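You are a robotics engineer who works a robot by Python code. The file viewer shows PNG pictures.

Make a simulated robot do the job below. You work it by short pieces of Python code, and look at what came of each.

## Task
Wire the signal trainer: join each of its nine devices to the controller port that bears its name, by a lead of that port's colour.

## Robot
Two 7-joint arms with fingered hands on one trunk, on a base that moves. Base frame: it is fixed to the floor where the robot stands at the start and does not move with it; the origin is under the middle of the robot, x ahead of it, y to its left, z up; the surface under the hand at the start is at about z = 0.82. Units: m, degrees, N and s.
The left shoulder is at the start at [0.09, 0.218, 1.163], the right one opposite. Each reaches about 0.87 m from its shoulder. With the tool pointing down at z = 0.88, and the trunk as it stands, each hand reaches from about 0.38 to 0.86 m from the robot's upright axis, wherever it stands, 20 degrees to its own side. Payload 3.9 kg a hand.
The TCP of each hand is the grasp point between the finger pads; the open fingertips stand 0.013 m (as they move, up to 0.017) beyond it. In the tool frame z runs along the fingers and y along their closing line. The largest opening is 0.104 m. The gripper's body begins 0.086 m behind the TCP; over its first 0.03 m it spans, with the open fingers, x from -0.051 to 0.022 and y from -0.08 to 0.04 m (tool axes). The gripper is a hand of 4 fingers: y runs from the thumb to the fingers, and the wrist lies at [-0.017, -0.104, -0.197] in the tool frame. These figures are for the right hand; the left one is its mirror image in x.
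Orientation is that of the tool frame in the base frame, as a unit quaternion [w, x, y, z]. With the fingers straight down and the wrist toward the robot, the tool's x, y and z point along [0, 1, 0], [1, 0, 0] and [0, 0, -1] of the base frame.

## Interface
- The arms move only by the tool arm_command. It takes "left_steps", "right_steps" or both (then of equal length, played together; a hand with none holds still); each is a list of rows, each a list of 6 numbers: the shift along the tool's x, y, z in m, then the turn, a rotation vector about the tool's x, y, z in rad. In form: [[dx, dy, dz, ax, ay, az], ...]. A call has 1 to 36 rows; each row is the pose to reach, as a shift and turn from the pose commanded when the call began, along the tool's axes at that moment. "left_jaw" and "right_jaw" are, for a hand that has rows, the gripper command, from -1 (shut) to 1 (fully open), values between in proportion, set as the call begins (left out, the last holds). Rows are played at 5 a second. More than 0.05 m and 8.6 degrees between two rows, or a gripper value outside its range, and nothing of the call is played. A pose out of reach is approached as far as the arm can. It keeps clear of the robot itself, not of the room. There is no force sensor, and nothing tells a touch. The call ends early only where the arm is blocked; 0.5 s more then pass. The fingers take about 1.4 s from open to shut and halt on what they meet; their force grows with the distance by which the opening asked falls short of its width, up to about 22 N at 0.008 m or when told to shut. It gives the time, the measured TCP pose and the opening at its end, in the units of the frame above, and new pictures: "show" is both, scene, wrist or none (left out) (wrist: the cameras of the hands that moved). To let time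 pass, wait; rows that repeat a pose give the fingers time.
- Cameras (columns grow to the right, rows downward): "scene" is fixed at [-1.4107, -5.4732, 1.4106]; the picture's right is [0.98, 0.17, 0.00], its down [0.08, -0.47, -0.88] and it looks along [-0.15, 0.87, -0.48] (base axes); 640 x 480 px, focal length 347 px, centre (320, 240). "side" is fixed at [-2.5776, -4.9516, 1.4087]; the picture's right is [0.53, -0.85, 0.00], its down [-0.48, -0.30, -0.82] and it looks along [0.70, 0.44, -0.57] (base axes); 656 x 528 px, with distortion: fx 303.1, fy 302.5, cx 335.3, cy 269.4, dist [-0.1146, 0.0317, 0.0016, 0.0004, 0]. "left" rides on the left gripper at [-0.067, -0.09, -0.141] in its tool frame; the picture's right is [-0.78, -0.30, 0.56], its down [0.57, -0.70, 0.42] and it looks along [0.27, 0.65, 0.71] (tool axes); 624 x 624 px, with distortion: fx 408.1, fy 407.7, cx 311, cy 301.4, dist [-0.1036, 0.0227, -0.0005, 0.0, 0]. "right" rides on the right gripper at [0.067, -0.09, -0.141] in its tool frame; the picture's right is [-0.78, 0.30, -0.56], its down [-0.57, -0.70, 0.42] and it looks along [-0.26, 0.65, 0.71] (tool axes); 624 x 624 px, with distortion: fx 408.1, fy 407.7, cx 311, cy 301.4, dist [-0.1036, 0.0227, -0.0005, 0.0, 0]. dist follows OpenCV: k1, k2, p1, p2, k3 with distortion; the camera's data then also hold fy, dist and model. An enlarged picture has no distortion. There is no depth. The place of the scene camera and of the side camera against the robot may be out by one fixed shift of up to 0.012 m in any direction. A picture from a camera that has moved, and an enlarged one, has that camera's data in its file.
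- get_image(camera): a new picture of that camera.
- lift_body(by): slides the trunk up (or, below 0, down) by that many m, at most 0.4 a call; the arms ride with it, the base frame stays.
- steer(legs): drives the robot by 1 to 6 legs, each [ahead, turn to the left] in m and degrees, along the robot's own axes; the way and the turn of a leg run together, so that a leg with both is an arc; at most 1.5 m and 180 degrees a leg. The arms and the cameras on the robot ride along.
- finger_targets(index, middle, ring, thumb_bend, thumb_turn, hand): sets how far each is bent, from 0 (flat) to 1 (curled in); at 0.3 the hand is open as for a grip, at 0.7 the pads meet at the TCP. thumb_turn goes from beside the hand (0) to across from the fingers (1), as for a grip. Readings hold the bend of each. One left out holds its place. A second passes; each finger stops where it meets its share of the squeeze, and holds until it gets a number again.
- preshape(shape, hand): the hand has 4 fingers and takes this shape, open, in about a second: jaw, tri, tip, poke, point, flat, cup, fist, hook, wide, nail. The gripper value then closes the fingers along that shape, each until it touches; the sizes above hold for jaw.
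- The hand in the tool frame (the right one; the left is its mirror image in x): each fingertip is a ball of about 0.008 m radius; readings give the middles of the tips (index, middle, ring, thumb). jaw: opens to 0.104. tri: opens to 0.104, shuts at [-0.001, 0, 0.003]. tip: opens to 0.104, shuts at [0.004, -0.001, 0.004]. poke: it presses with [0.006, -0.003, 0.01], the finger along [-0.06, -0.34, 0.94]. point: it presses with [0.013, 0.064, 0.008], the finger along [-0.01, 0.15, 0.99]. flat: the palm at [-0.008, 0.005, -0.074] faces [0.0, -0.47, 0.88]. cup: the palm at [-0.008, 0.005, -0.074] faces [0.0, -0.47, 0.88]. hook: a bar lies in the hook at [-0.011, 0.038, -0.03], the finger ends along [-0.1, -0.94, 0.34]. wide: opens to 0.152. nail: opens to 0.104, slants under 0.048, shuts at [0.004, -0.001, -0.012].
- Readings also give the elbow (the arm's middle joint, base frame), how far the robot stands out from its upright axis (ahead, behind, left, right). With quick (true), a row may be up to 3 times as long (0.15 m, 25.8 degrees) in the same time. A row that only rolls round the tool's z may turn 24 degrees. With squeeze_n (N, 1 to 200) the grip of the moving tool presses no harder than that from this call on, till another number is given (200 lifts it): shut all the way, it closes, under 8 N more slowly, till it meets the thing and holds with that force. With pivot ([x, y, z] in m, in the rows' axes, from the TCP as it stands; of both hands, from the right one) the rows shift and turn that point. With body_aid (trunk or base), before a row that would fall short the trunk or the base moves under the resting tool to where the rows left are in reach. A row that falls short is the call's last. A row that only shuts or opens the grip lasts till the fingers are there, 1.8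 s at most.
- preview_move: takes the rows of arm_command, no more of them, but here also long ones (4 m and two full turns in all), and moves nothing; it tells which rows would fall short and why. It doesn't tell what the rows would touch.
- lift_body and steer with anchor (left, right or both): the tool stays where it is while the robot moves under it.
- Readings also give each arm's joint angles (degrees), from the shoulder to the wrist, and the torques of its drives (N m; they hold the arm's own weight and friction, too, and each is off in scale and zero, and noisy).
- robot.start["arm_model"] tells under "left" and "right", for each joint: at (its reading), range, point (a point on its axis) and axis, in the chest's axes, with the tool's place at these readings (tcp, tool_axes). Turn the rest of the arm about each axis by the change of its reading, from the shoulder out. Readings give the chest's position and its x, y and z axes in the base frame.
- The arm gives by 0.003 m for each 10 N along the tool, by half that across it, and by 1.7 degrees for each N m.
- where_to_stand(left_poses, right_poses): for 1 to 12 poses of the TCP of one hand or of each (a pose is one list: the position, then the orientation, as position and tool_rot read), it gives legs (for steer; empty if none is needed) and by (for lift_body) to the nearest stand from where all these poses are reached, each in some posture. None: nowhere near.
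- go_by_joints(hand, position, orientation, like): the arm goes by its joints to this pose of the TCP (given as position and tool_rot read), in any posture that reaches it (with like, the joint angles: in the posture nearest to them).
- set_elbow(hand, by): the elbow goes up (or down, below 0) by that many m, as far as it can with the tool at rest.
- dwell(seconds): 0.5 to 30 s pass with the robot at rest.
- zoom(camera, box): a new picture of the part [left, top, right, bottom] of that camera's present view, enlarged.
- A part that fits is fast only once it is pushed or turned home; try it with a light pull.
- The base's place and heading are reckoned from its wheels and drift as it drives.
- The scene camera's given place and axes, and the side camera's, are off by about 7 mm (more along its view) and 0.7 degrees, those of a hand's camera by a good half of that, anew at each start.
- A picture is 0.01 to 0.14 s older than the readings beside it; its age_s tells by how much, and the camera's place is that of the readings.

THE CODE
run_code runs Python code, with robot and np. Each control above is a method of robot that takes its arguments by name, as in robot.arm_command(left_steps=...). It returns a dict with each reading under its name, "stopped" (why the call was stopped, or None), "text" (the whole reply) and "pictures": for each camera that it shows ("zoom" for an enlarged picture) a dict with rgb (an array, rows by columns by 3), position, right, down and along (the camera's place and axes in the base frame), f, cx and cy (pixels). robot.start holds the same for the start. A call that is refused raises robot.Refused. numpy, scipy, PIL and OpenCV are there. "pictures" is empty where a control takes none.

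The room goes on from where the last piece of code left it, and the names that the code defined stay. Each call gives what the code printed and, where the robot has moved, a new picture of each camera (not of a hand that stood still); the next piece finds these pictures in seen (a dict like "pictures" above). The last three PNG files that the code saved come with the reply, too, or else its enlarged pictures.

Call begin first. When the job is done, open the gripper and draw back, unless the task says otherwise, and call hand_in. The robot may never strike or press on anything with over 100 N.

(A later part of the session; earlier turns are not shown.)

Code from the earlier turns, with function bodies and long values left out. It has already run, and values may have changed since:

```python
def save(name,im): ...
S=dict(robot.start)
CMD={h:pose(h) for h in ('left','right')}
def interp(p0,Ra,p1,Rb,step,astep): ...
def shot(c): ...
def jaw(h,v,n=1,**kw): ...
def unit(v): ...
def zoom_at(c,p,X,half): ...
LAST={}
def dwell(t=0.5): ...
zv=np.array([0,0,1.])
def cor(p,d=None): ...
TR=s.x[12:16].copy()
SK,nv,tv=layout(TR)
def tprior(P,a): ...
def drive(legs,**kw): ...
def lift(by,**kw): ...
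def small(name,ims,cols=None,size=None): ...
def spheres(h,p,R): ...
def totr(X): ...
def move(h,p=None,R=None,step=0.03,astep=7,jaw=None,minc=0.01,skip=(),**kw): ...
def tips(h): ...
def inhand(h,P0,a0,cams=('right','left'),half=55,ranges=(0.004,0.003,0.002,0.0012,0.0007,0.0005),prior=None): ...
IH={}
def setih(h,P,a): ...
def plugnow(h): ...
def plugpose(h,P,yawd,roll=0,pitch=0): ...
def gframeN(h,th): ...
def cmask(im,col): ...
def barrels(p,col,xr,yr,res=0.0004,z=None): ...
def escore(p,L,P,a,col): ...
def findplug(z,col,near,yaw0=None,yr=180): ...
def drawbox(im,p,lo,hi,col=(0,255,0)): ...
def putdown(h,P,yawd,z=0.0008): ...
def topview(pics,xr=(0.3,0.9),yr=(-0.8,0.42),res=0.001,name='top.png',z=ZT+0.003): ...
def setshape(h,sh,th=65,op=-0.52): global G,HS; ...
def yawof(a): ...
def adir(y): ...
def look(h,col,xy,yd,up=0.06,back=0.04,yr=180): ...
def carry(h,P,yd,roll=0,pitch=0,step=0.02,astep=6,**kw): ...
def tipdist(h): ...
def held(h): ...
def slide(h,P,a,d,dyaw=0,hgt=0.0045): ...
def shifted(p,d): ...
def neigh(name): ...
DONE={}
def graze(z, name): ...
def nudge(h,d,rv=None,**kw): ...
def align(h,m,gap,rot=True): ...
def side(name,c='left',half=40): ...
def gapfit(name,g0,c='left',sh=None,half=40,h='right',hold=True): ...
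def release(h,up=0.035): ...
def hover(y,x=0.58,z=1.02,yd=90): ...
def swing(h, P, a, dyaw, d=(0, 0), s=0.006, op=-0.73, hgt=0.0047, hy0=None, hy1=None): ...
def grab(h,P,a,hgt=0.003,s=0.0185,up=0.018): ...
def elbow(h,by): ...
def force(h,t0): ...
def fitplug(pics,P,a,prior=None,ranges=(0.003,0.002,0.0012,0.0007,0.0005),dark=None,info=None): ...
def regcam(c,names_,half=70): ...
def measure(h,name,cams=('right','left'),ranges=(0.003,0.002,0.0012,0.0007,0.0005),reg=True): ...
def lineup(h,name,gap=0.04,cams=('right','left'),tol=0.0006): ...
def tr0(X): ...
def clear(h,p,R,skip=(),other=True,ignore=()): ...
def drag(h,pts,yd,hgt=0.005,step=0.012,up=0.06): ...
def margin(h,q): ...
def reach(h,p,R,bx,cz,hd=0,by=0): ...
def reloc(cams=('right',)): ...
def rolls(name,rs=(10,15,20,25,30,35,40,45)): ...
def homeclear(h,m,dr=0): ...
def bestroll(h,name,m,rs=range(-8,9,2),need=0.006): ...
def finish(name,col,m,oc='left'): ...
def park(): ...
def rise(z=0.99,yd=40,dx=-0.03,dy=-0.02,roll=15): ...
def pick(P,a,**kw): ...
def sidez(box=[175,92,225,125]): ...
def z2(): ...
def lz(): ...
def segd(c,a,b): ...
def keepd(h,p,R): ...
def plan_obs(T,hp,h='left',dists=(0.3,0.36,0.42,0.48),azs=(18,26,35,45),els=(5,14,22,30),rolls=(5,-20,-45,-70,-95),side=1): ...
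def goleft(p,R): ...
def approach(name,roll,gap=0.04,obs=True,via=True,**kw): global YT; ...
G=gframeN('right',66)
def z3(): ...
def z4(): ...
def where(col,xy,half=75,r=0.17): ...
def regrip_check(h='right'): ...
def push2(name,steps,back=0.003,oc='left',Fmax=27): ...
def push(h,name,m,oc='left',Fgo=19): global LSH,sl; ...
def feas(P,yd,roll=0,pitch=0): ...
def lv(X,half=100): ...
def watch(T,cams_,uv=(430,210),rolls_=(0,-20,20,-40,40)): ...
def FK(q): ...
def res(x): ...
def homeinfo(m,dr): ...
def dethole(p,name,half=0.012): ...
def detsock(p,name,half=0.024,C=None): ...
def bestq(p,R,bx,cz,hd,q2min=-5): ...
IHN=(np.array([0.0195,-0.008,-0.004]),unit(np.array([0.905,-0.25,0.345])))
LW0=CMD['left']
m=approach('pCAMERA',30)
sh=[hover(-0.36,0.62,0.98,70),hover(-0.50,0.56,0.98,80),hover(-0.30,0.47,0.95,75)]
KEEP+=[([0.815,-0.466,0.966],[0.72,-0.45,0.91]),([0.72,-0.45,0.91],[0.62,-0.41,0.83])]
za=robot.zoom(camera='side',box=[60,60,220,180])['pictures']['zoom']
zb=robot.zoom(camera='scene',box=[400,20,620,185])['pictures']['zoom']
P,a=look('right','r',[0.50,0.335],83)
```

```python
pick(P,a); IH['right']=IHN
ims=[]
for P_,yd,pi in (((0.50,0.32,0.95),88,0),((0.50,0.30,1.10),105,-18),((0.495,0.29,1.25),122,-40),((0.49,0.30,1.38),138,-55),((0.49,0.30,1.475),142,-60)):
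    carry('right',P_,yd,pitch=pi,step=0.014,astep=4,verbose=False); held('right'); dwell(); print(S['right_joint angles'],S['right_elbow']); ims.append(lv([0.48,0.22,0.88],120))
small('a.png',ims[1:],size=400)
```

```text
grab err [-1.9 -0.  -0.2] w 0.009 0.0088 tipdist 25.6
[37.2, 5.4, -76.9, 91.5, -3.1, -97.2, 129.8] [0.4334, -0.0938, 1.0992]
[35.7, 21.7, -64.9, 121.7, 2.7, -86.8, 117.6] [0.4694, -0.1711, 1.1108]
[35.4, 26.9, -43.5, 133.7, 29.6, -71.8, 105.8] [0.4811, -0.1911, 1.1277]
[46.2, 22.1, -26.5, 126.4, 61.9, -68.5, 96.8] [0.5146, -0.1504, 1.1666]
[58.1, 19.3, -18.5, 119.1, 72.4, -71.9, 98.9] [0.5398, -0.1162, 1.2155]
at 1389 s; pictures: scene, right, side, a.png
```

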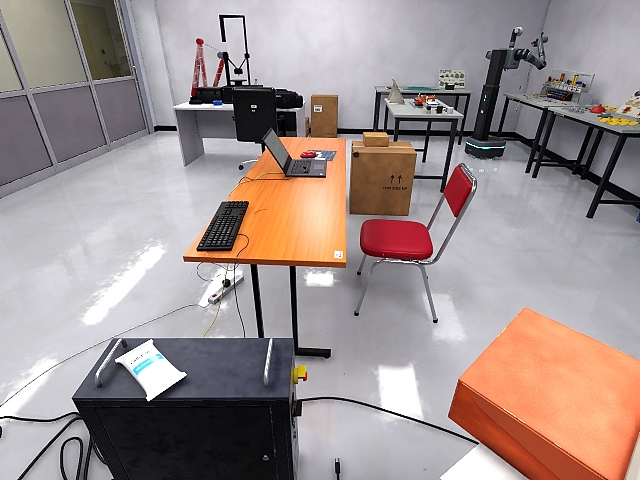

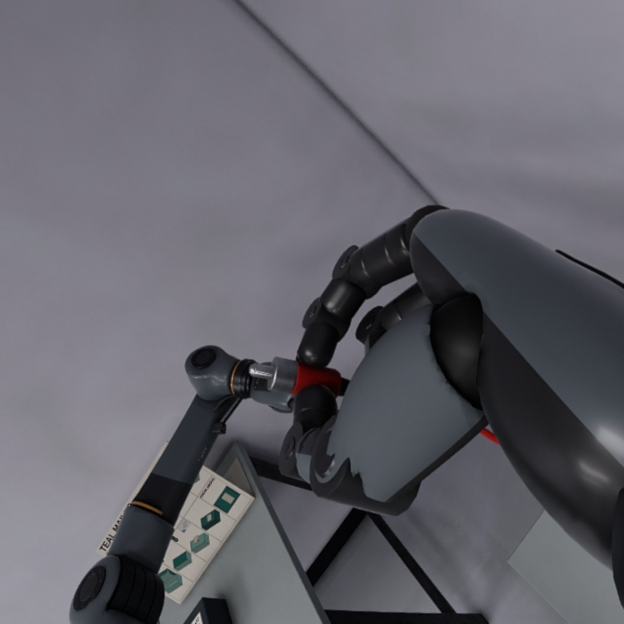

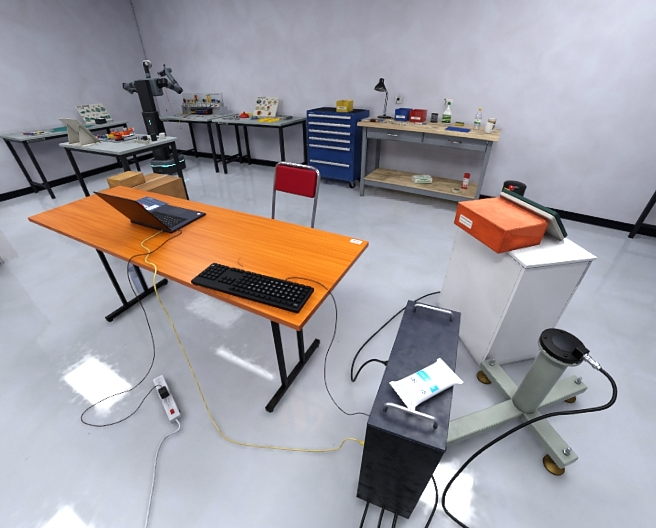

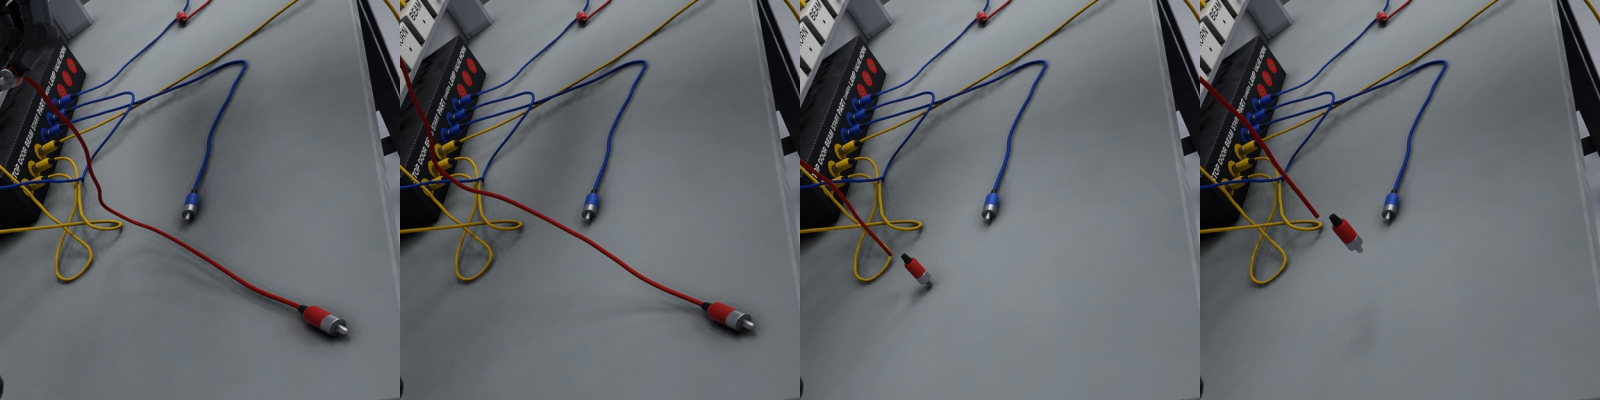

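```python
ims=[]
for k in range(3):
    dwell(2); ims.append(lv([0.515,0.28,0.92],50))
small('a.png',ims,size=500)
```

```text
at 1400 s; pictures: scene, side, a.png
```

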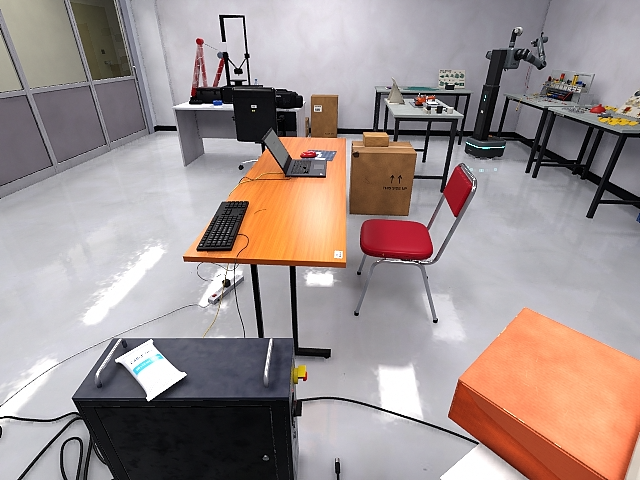

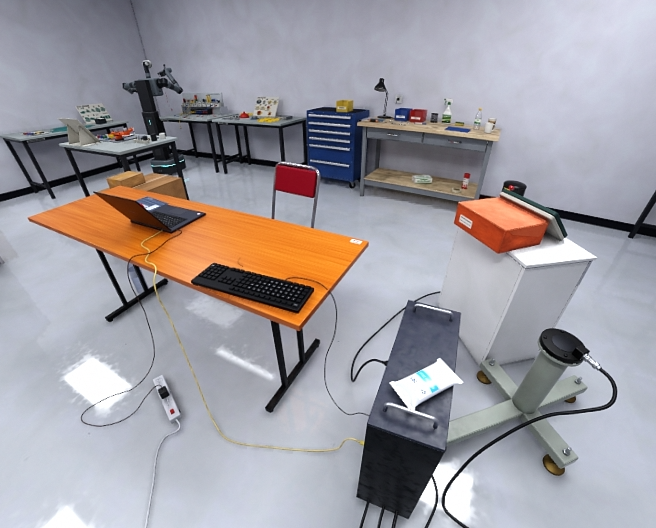

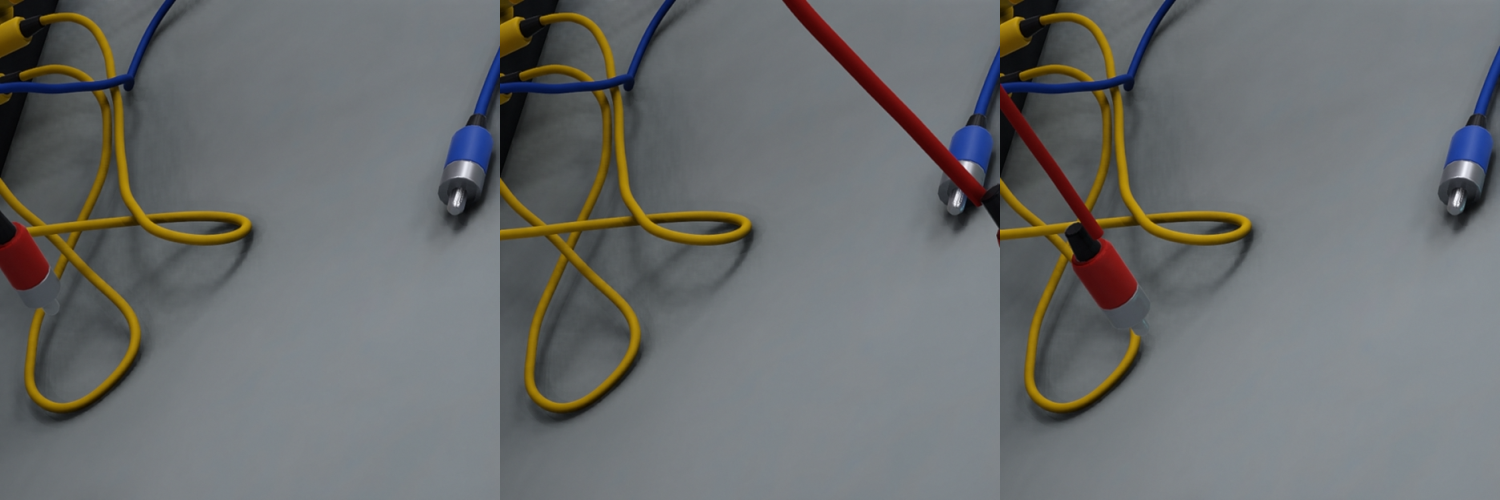

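```python
carry('right',(0.49,0.30,1.415),142,pitch=-60,step=0.008,verbose=False)
carry('right',(0.49,0.30,1.402),142,pitch=-60,step=0.001,verbose=False); dwell(3); ims=[lv([0.515,0.28,0.85],70)]; dwell(0.7); ims.append(lv([0.515,0.28,0.85],70))
small('a.png',ims,size=500); held('right')
```

```text
at 1413 s; pictures: scene, right, side, a.png
```

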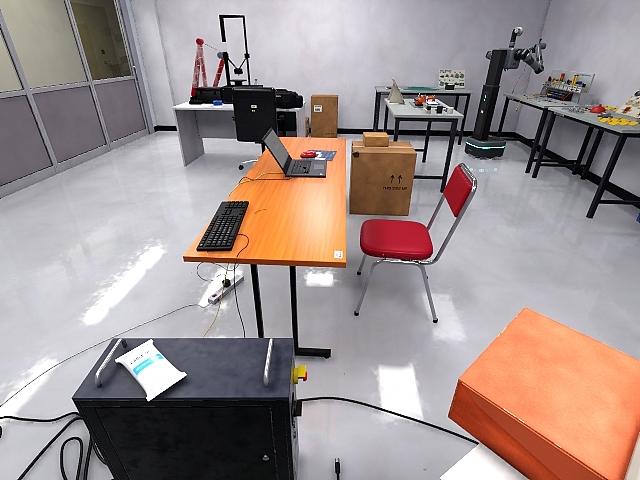

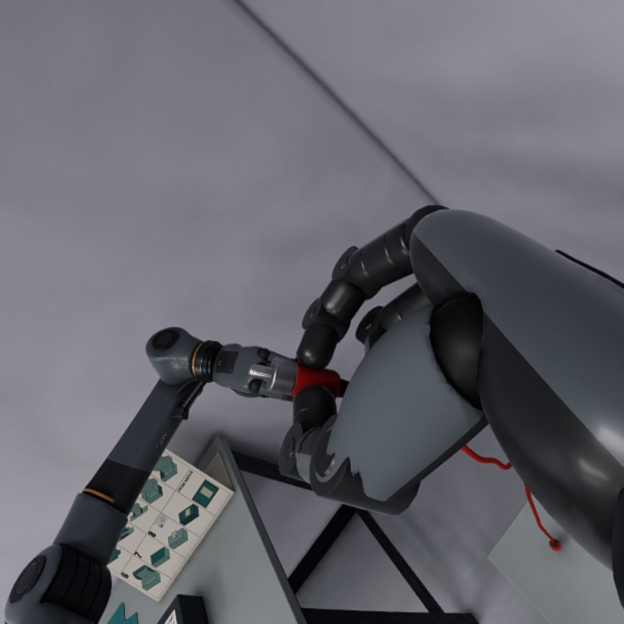

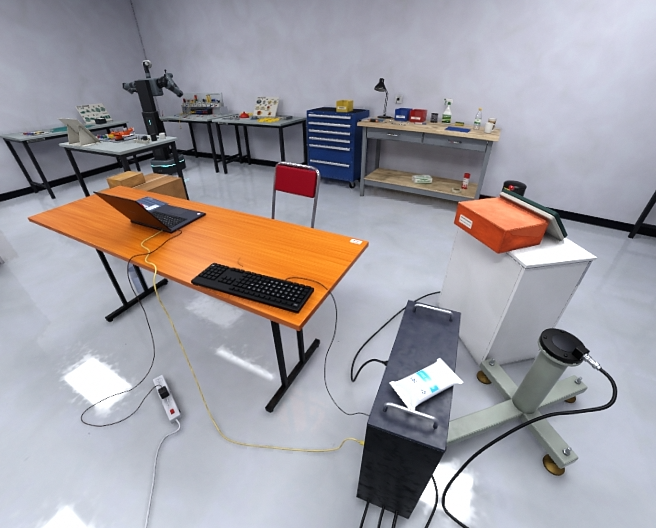

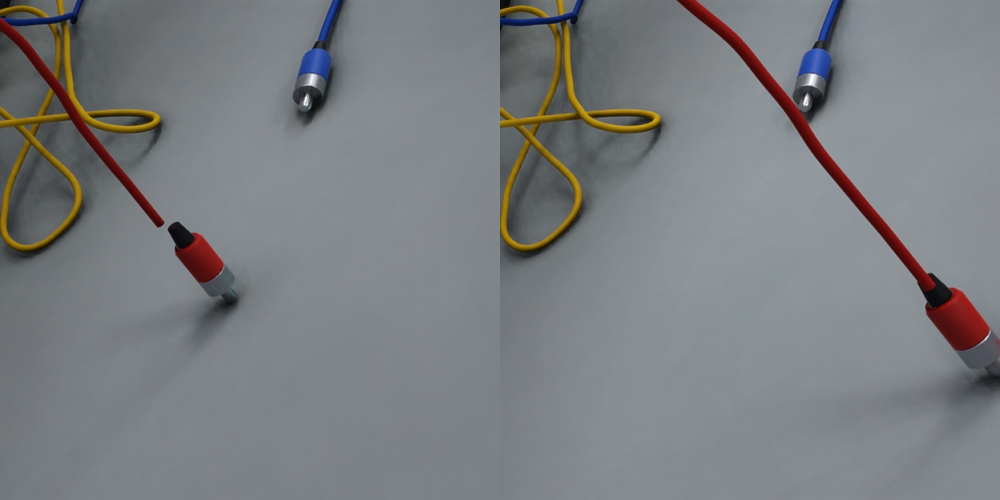

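```python
carry('right',(0.49,0.30,1.391),142,pitch=-60,step=0.0007,verbose=False); dwell(3); ims=[lv([0.515,0.28,0.85],70)]; dwell(0.7); ims.append(lv([0.515,0.28,0.85],70))
small('a.png',ims,size=500); held('right')
```

```text
at 1424 s; pictures: scene, right, side, a.png
```

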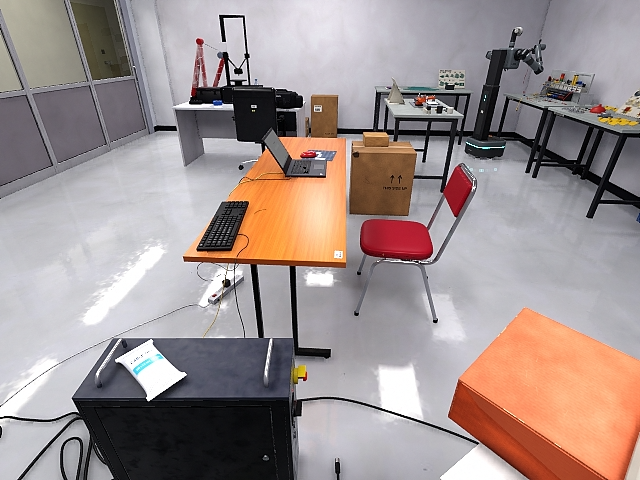

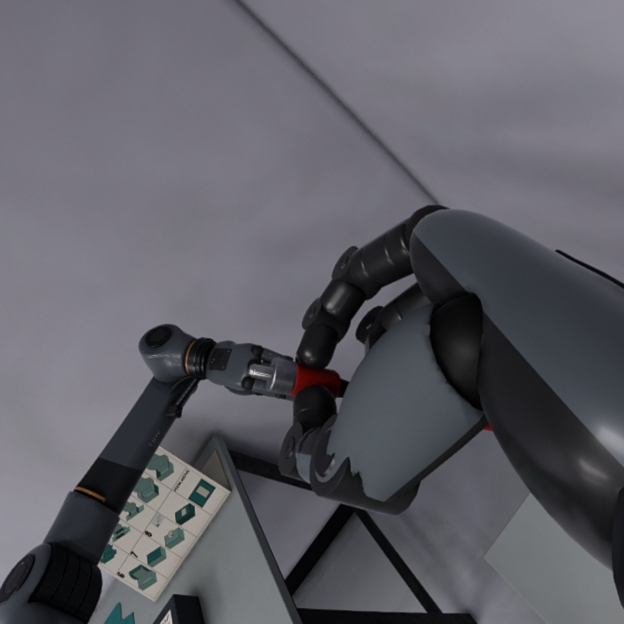

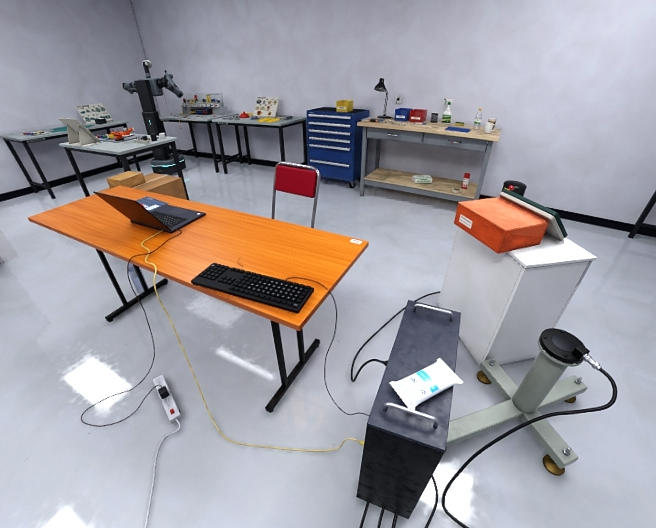

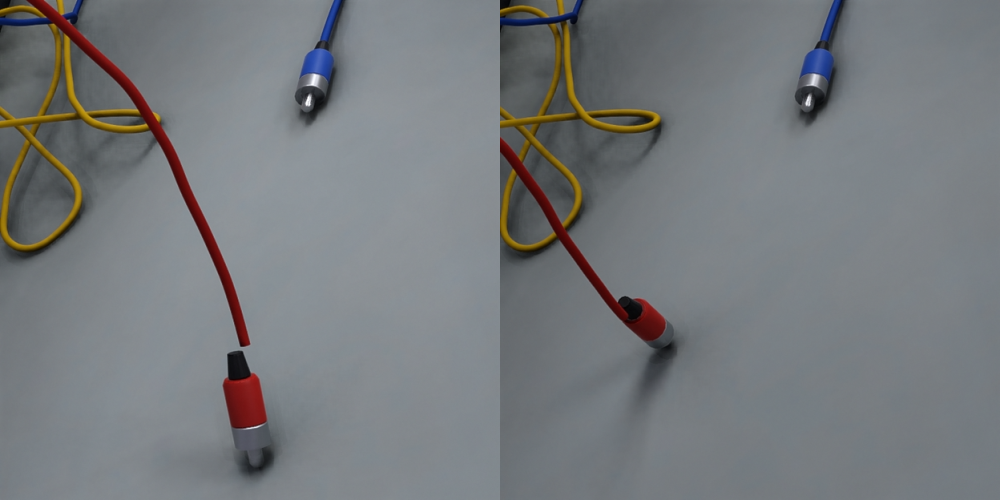

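```python
carry('right',(0.51,0.27,1.37),140,pitch=-60,step=0.003,verbose=False); dwell(3); ims=[lv([0.515,0.28,0.85],70)]; dwell(0.7); ims.append(lv([0.515,0.28,0.85],70))
small('a.png',ims,size=500); held('right')
```

```text
at 1435 s; pictures: scene, right, side, a.png
```

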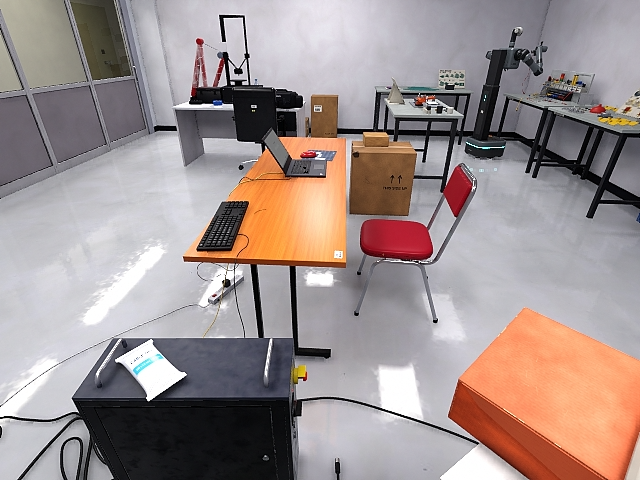

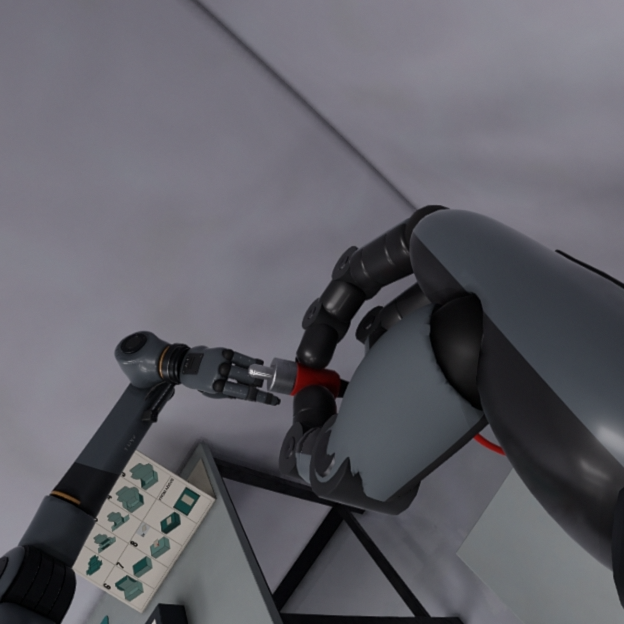

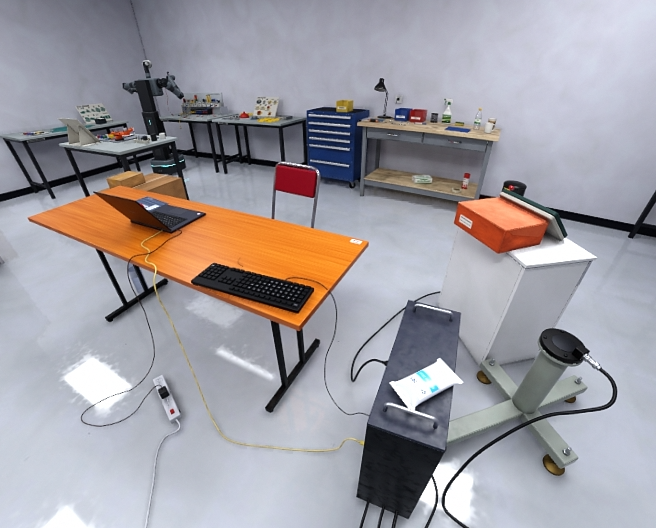

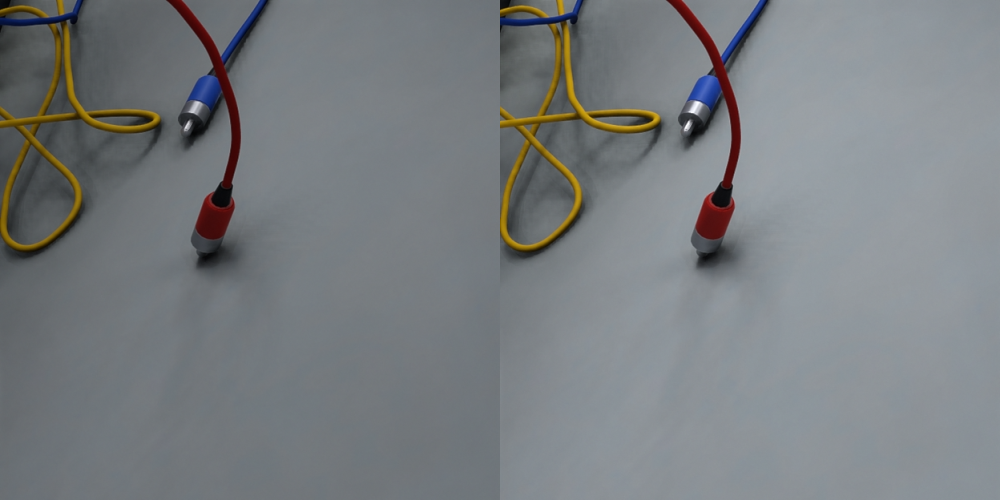

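```python
carry('right',(0.48,0.22,1.372),135,pitch=-60,step=0.005,astep=3,verbose=False); held('right'); print(S['right_joint angles'])
drive([[0,-22],[-0.08,0]],anchor='right'); held('right'); print(S['right_joint angles'],CMD['right'][0],CMD['left'][0])
ims=[lv([0.52,0.15,0.84],110)]
for P_,yd,pi in (((0.46,0.13,1.372),128,-60),((0.46,0.05,1.36),120,-58)):
    carry('right',P_,yd,pitch=pi,step=0.006,astep=3,verbose=False); held('right'); dwell(); print(S['right_joint angles']); ims.append(lv([0.52,0.15,0.84],110))
small('a.png',ims,size=500)
```

```text
[31.3, 27.4, -18.3, 141.5, 64.3, -69.0, 98.8]
base [0.0417, 0.002, -1.3] None [0.0411, 0.0014, 1.3282]
[53.7, 11.5, -29.8, 107.9, 79.4, -63.9, 78.1] [0.483  0.2181 1.3513] [0.5027 0.4964 1.1155]
[42.5, 21.4, -23.5, 125.6, 78.3, -67.1, 85.2]
[31.9, 29.8, -14.1, 136.2, 79.0, -69.6, 86.5]
at 1452 s; pictures: scene, right, left, side, a.png
```

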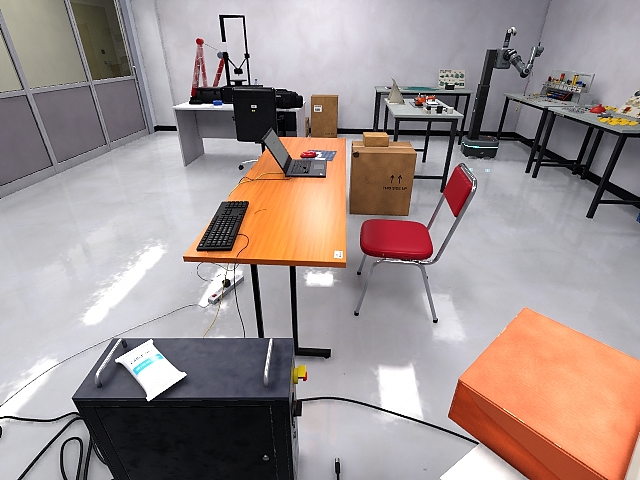

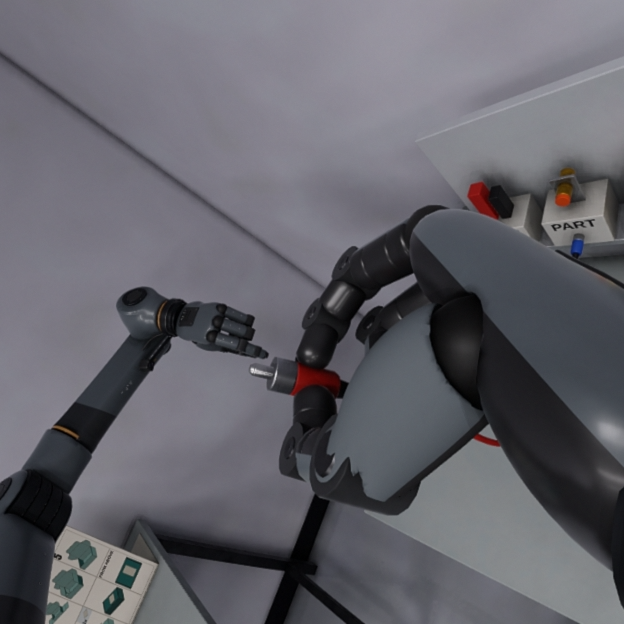

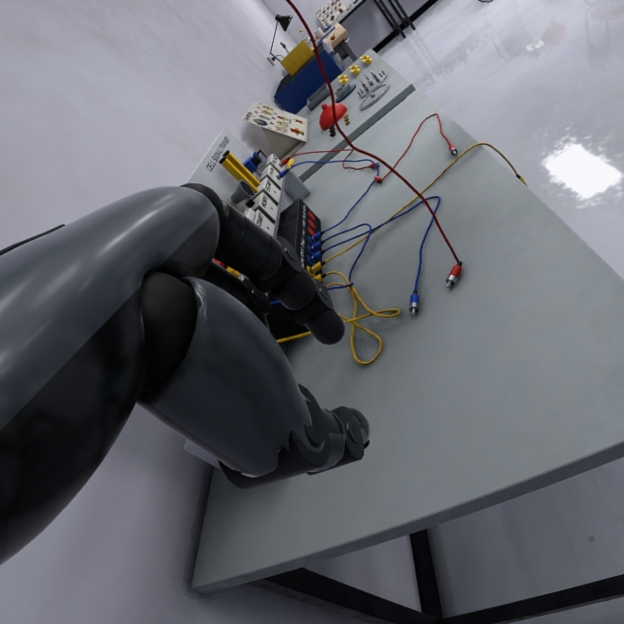

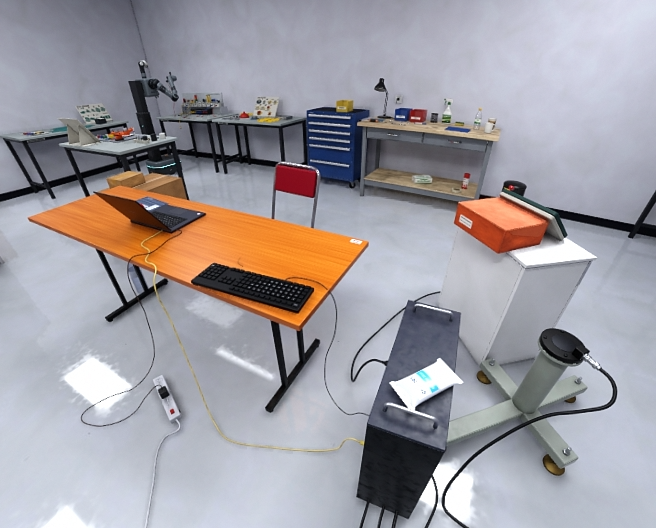

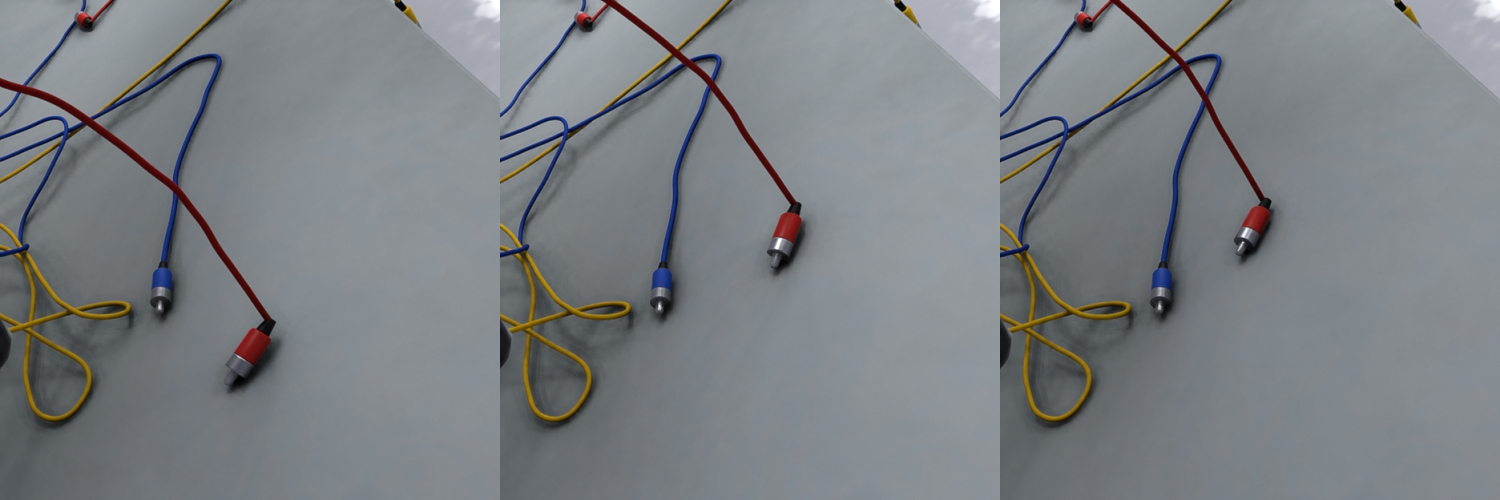

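```python
ims=[]
for P_,yd,ro,pi in (((0.455,-0.05,1.29),115,0,-52),((0.49,-0.16,1.19),100,0,-38),((0.56,-0.24,1.08),75,0,-18),((0.62,-0.27,0.99),55,5,-4)):
    carry('right',P_,yd,roll=ro,pitch=pi,step=0.01,astep=3,verbose=False); held('right'); dwell(); print(S['right_joint angles'],S['right_elbow']); ims.append(lv([0.52,0.0,0.84],110))
small('a.png',ims,size=400)
```

```text
[12.3, 36.2, 0.8, 142.0, 85.8, -74.3, 72.3] [0.198, -0.3918, 1.1088]
[-5.1, 40.4, 8.7, 139.9, 74.7, -71.5, 58.3] [0.1061, -0.4155, 1.1068]
[-7.2, 40.5, -5.2, 131.2, 32.5, -66.1, 71.1] [0.0959, -0.4096, 1.1051]
[6.1, 34.0, -18.8, 111.1, 9.6, -76.7, 86.6] [0.163, -0.3758, 1.0858]
at 1468 s; pictures: scene, right, side, a.png
```

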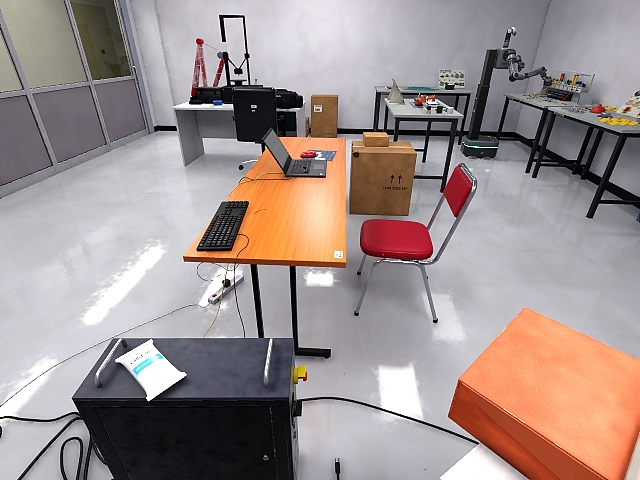

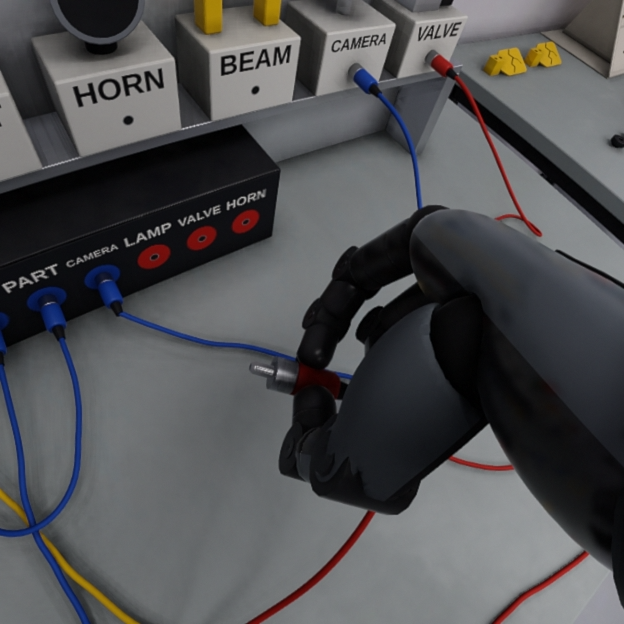

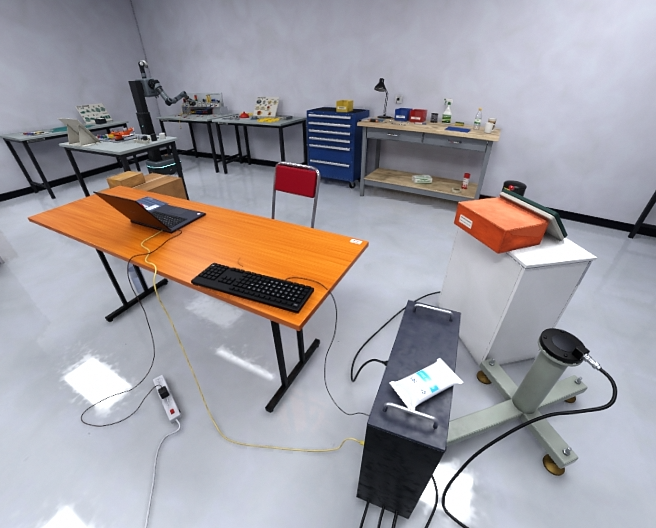

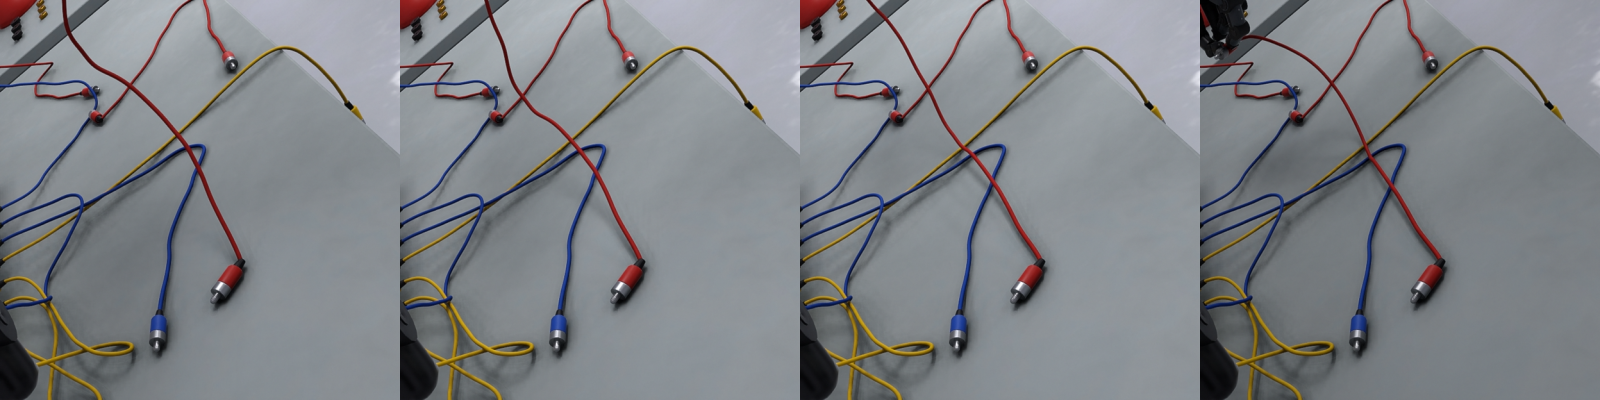

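```python
drive([[0.08,0]],anchor='right'); lift(-0.045,anchor='right'); held('right'); reloc(('right',)); YT=np.degrees(TR[3]); print(TR,S['right_joint angles'])
IH['right']=(np.array([0.019,-0.008,-0.0045]),unit(np.array([0.94,-0.22,0.26]))); rolls('pLAMP')
m=approach('pLAMP',17); print(S['right_joint angles'])
print([(d,homeclear('right',m,d)) for d in (-6,-3,0,3,6,28,32)])
```

```text
base [0.1196, 0.0037, -1.1] None [0.1179, 0.0002, 1.3274]
chest [0.1194, -0.0004, 1.2851] None
locate n 5 rms 0.026 change mm [-2.17 -3.44  1.16 -5.46]
[ 0.7902 -0.1711  0.8612  0.0806] [-6.3, 36.8, -14.3, 130.5, 9.3, -84.1, 87.0]
10 (-0.0055, 'cam', 'start'); 15 (0.0076, 'cam', 'start'); 20 (-0.0029, 'cam', 'horn'); 25 (-0.0077, 'cam', 'horn'); 30 (-0.0077, 'cam', 'horn'); 35 (-0.0077, 'cam', 'horn'); 40 (-0.0077, 'cam', 'horn'); 45 (0.0, 'cam', 'horn'); 
right at [ 0.7301 -0.2676  0.8505] err mm [ 0.6 -2.4 -0.5] deg [ 0.   0.3 -0.2] w 0.0057 q [25.3, 14.3, -19.8, 76.2, 0.5, -96.3, 123.3] elbow z 1.0422
obs [ 1.78  0.42 35.    5.    5.  ] [ 0.687  -0.0268  0.8905] [  7.  18. -35.  77. -32.  25.  43.]
tip(depth,right,up) [-40.81   3.06   0.44] axis(r,u) [2.  4.7] inl 96 td 22.7 tool [19.2 -6.  -5. ] [ 0.962 -0.214  0.172]  r:[-0.7  1.6 -0.1]2 l:[0.8 0.5 0.7]1
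tip(depth,right,up) [-40.25  -0.45   0.55] axis(r,u) [-0.1  0.3] inl 98 td 22.7 tool [20.5 -6.7 -5.8] [ 0.963 -0.212  0.169]  r:[-1.2  1.6 -0.3]2 l:[0.8 0.5 0.8]1
tip(depth,right,up) [-39.98   0.51   0.44] axis(r,u) [-0.   0.3] inl 96 td 22.7 tool [22.  -5.9 -5.2] [ 0.963 -0.211  0.168]  r:[-2.3  1.3 -0.4]2 l:[0.8 0.5 0.7]1
tip(depth,right,up) [-39.81  -0.4   -0.11] axis(r,u) [-0.   0.3] inl 96 td 22.7 tool [22.5 -6.6 -5.6] [ 0.963 -0.212  0.169]  r:[-2.2  1.4 -0.4]2 l:[0.8 0.5 0.7]1
[28.3, 14.2, -20.3, 72.8, 2.2, -99.1, 120.1]
[(-6, (-0.0088, 'cam', 'start')), (-3, (-0.0002, 'cam', 'start')), (0, (0.0066, 'cam', 'horn')), (3, (-0.0022, 'cam', 'horn')), (6, (-0.011, 'cam', 'horn')), (28, (-0.0082, 'cam', 'horn')), (32, (0.0011, 'cam', 'dev'))]
at 1485 s; pictures: scene, right, left, side, a.png
```

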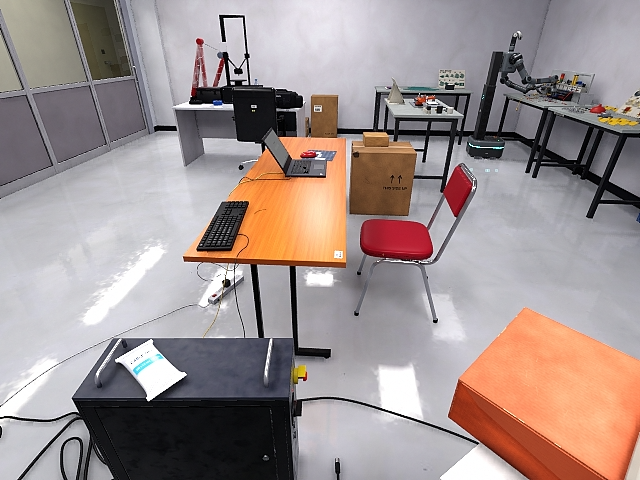

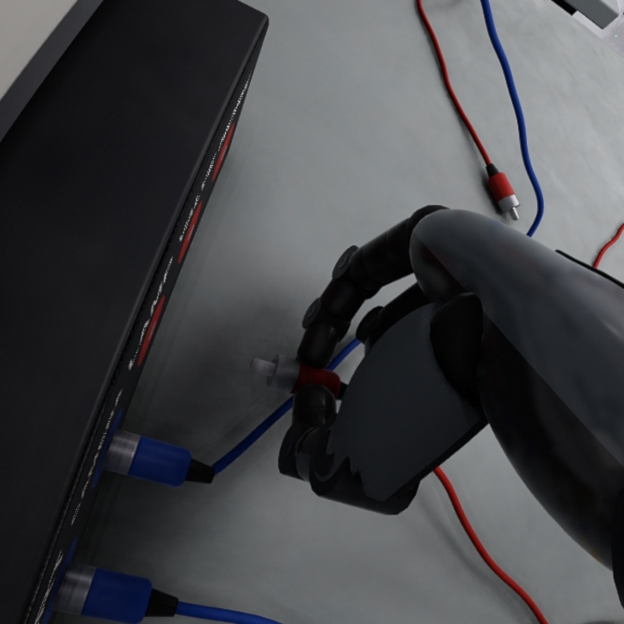

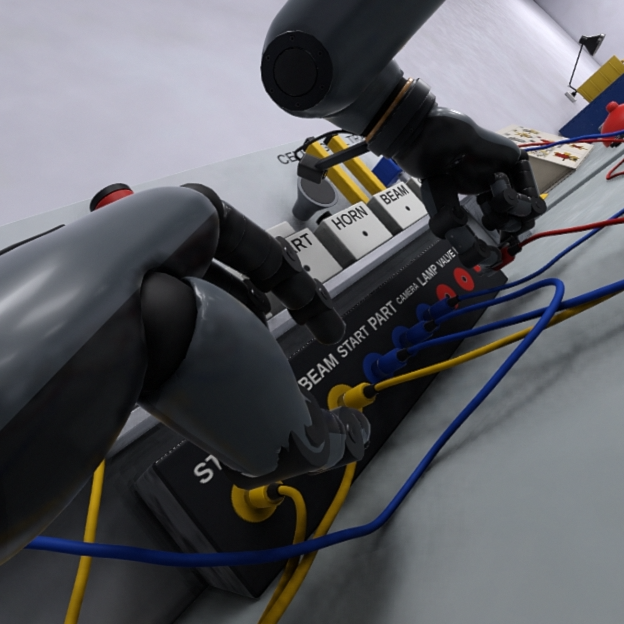

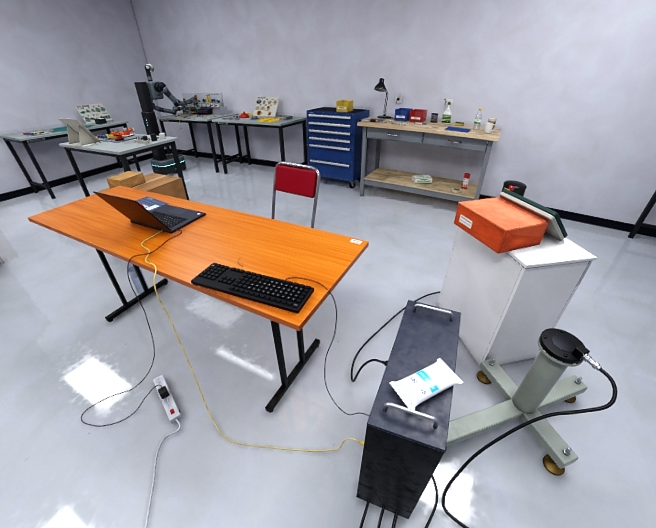

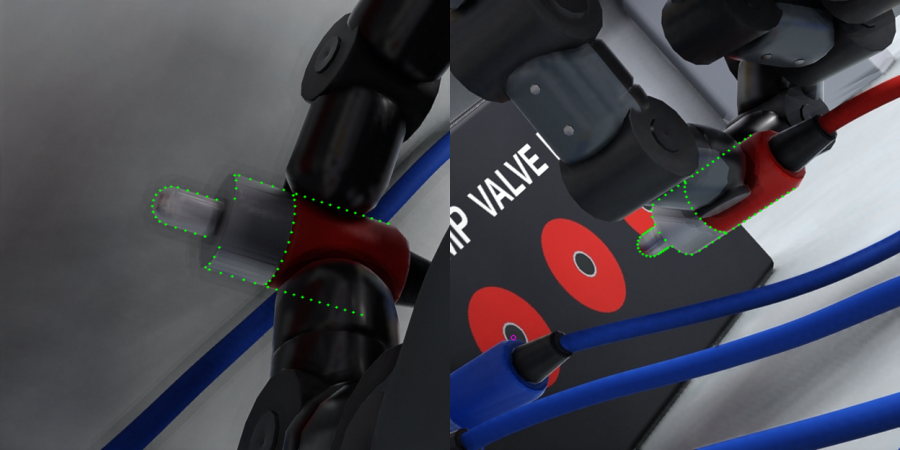

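```python
def release(h,up=0.035):
    jaw(h,-0.52,squeeze_n=5); p,R=CMD[h]; u=R@G[1][:,2]; u=unit(u-nv*(u@nv))
    opts=[[p-nv*0.004,p-nv*0.012+u*0.02,p-nv*0.04+u*up+zv*0.01],[p-nv*0.008,p-nv*0.02+zv*0.008,p-nv*0.035+unit(u+zv)*0.025,p-nv*0.05+u*up+zv*0.01]]
    sk=('itip','ttip','tip_','idip')
    def sc(w): return min(clear(h,a,b,sk,other=False)[0] for i in range(len(w)-1) for a,b in interp(w[i],R,w[i+1],R,0.004,5))
    c=[sc(w) for w in opts]; w=opts[0] if c[0]>0.008 or c[0]>=c[1] else opts[1]; print('release',c)
    for k,q in enumerate(w): move(h,q,R,step=0.004*(k+1),minc=None,verbose=False)
finish('pLAMP','r',m)
```

```text
home clearance (0.0066, 'cam', 'horn') best ((0.0066, 'cam', 'horn'), 0)
3.5:0.9 F[ 4 -1  0] | 8.0:4.2 F[10 -1 -2] | 12.0:5.7 F[16 -1 -3] | 14.5:9.5 F[11 -1 -2] | 16.0:11.2 F[11  0 -2] | 17.5:10.9 F[14  0 -2] | 19.0:10.9 F[17  1 -4] | 12.0:11.5 F[3 0 1] | 10.0:8.4 F[ 0 -1  1] | 8.0:8.2 F[-5 -1  2] | 10.5:8.3 F[0 0 1]
Traceback (most recent call last):
  File "code163", line 9, in <module>
    finish('pLAMP','r',m)
    ~~~~~~^^^^^^^^^^^^^^^
  File "code62", line 13, in finish
    if F>-1.5 or mv<0.0085: raise Short('not latched?')
                            ^^^^^^^^^^^^^^^^^^^^^^^^^^^
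Short: not latched?
at 1500 s; pictures: scene, right, side, a.png
```

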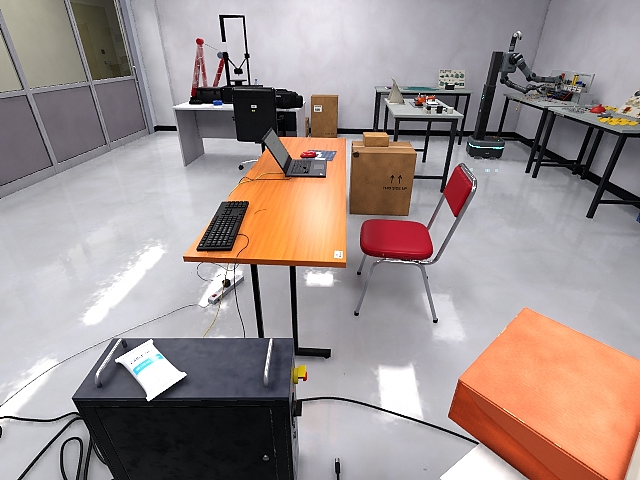

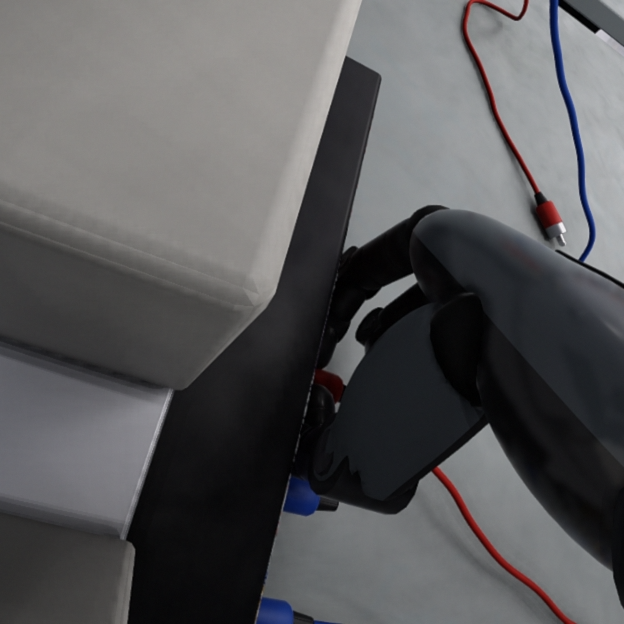

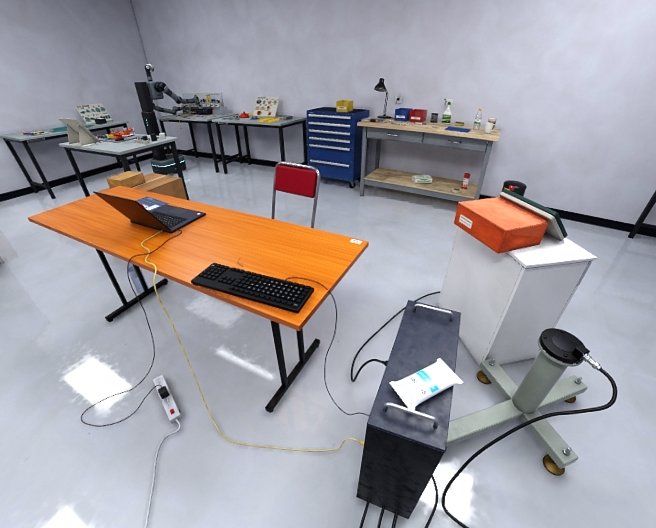

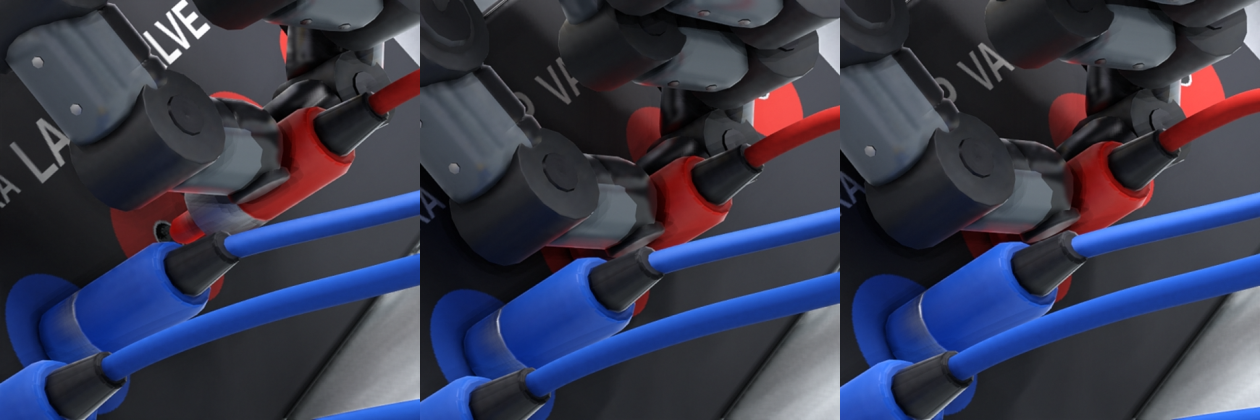

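```python
release('right'); DONE['pLAMP']='r'; dwell()
rise(0.93,yd=25,dx=-0.02,dy=0.0,roll=15); dwell()
s_=cor(shot('right')); z=zoom_at('right',s_,SK['pCAMERA']-nv*0.015,110); small('a.png',[z['rgb'],side('pLAMP','left')['rgb']],size=600)
```

```text
release [0.0032, 0.008]
at 1508 s; pictures: scene, right, side, a.png
```

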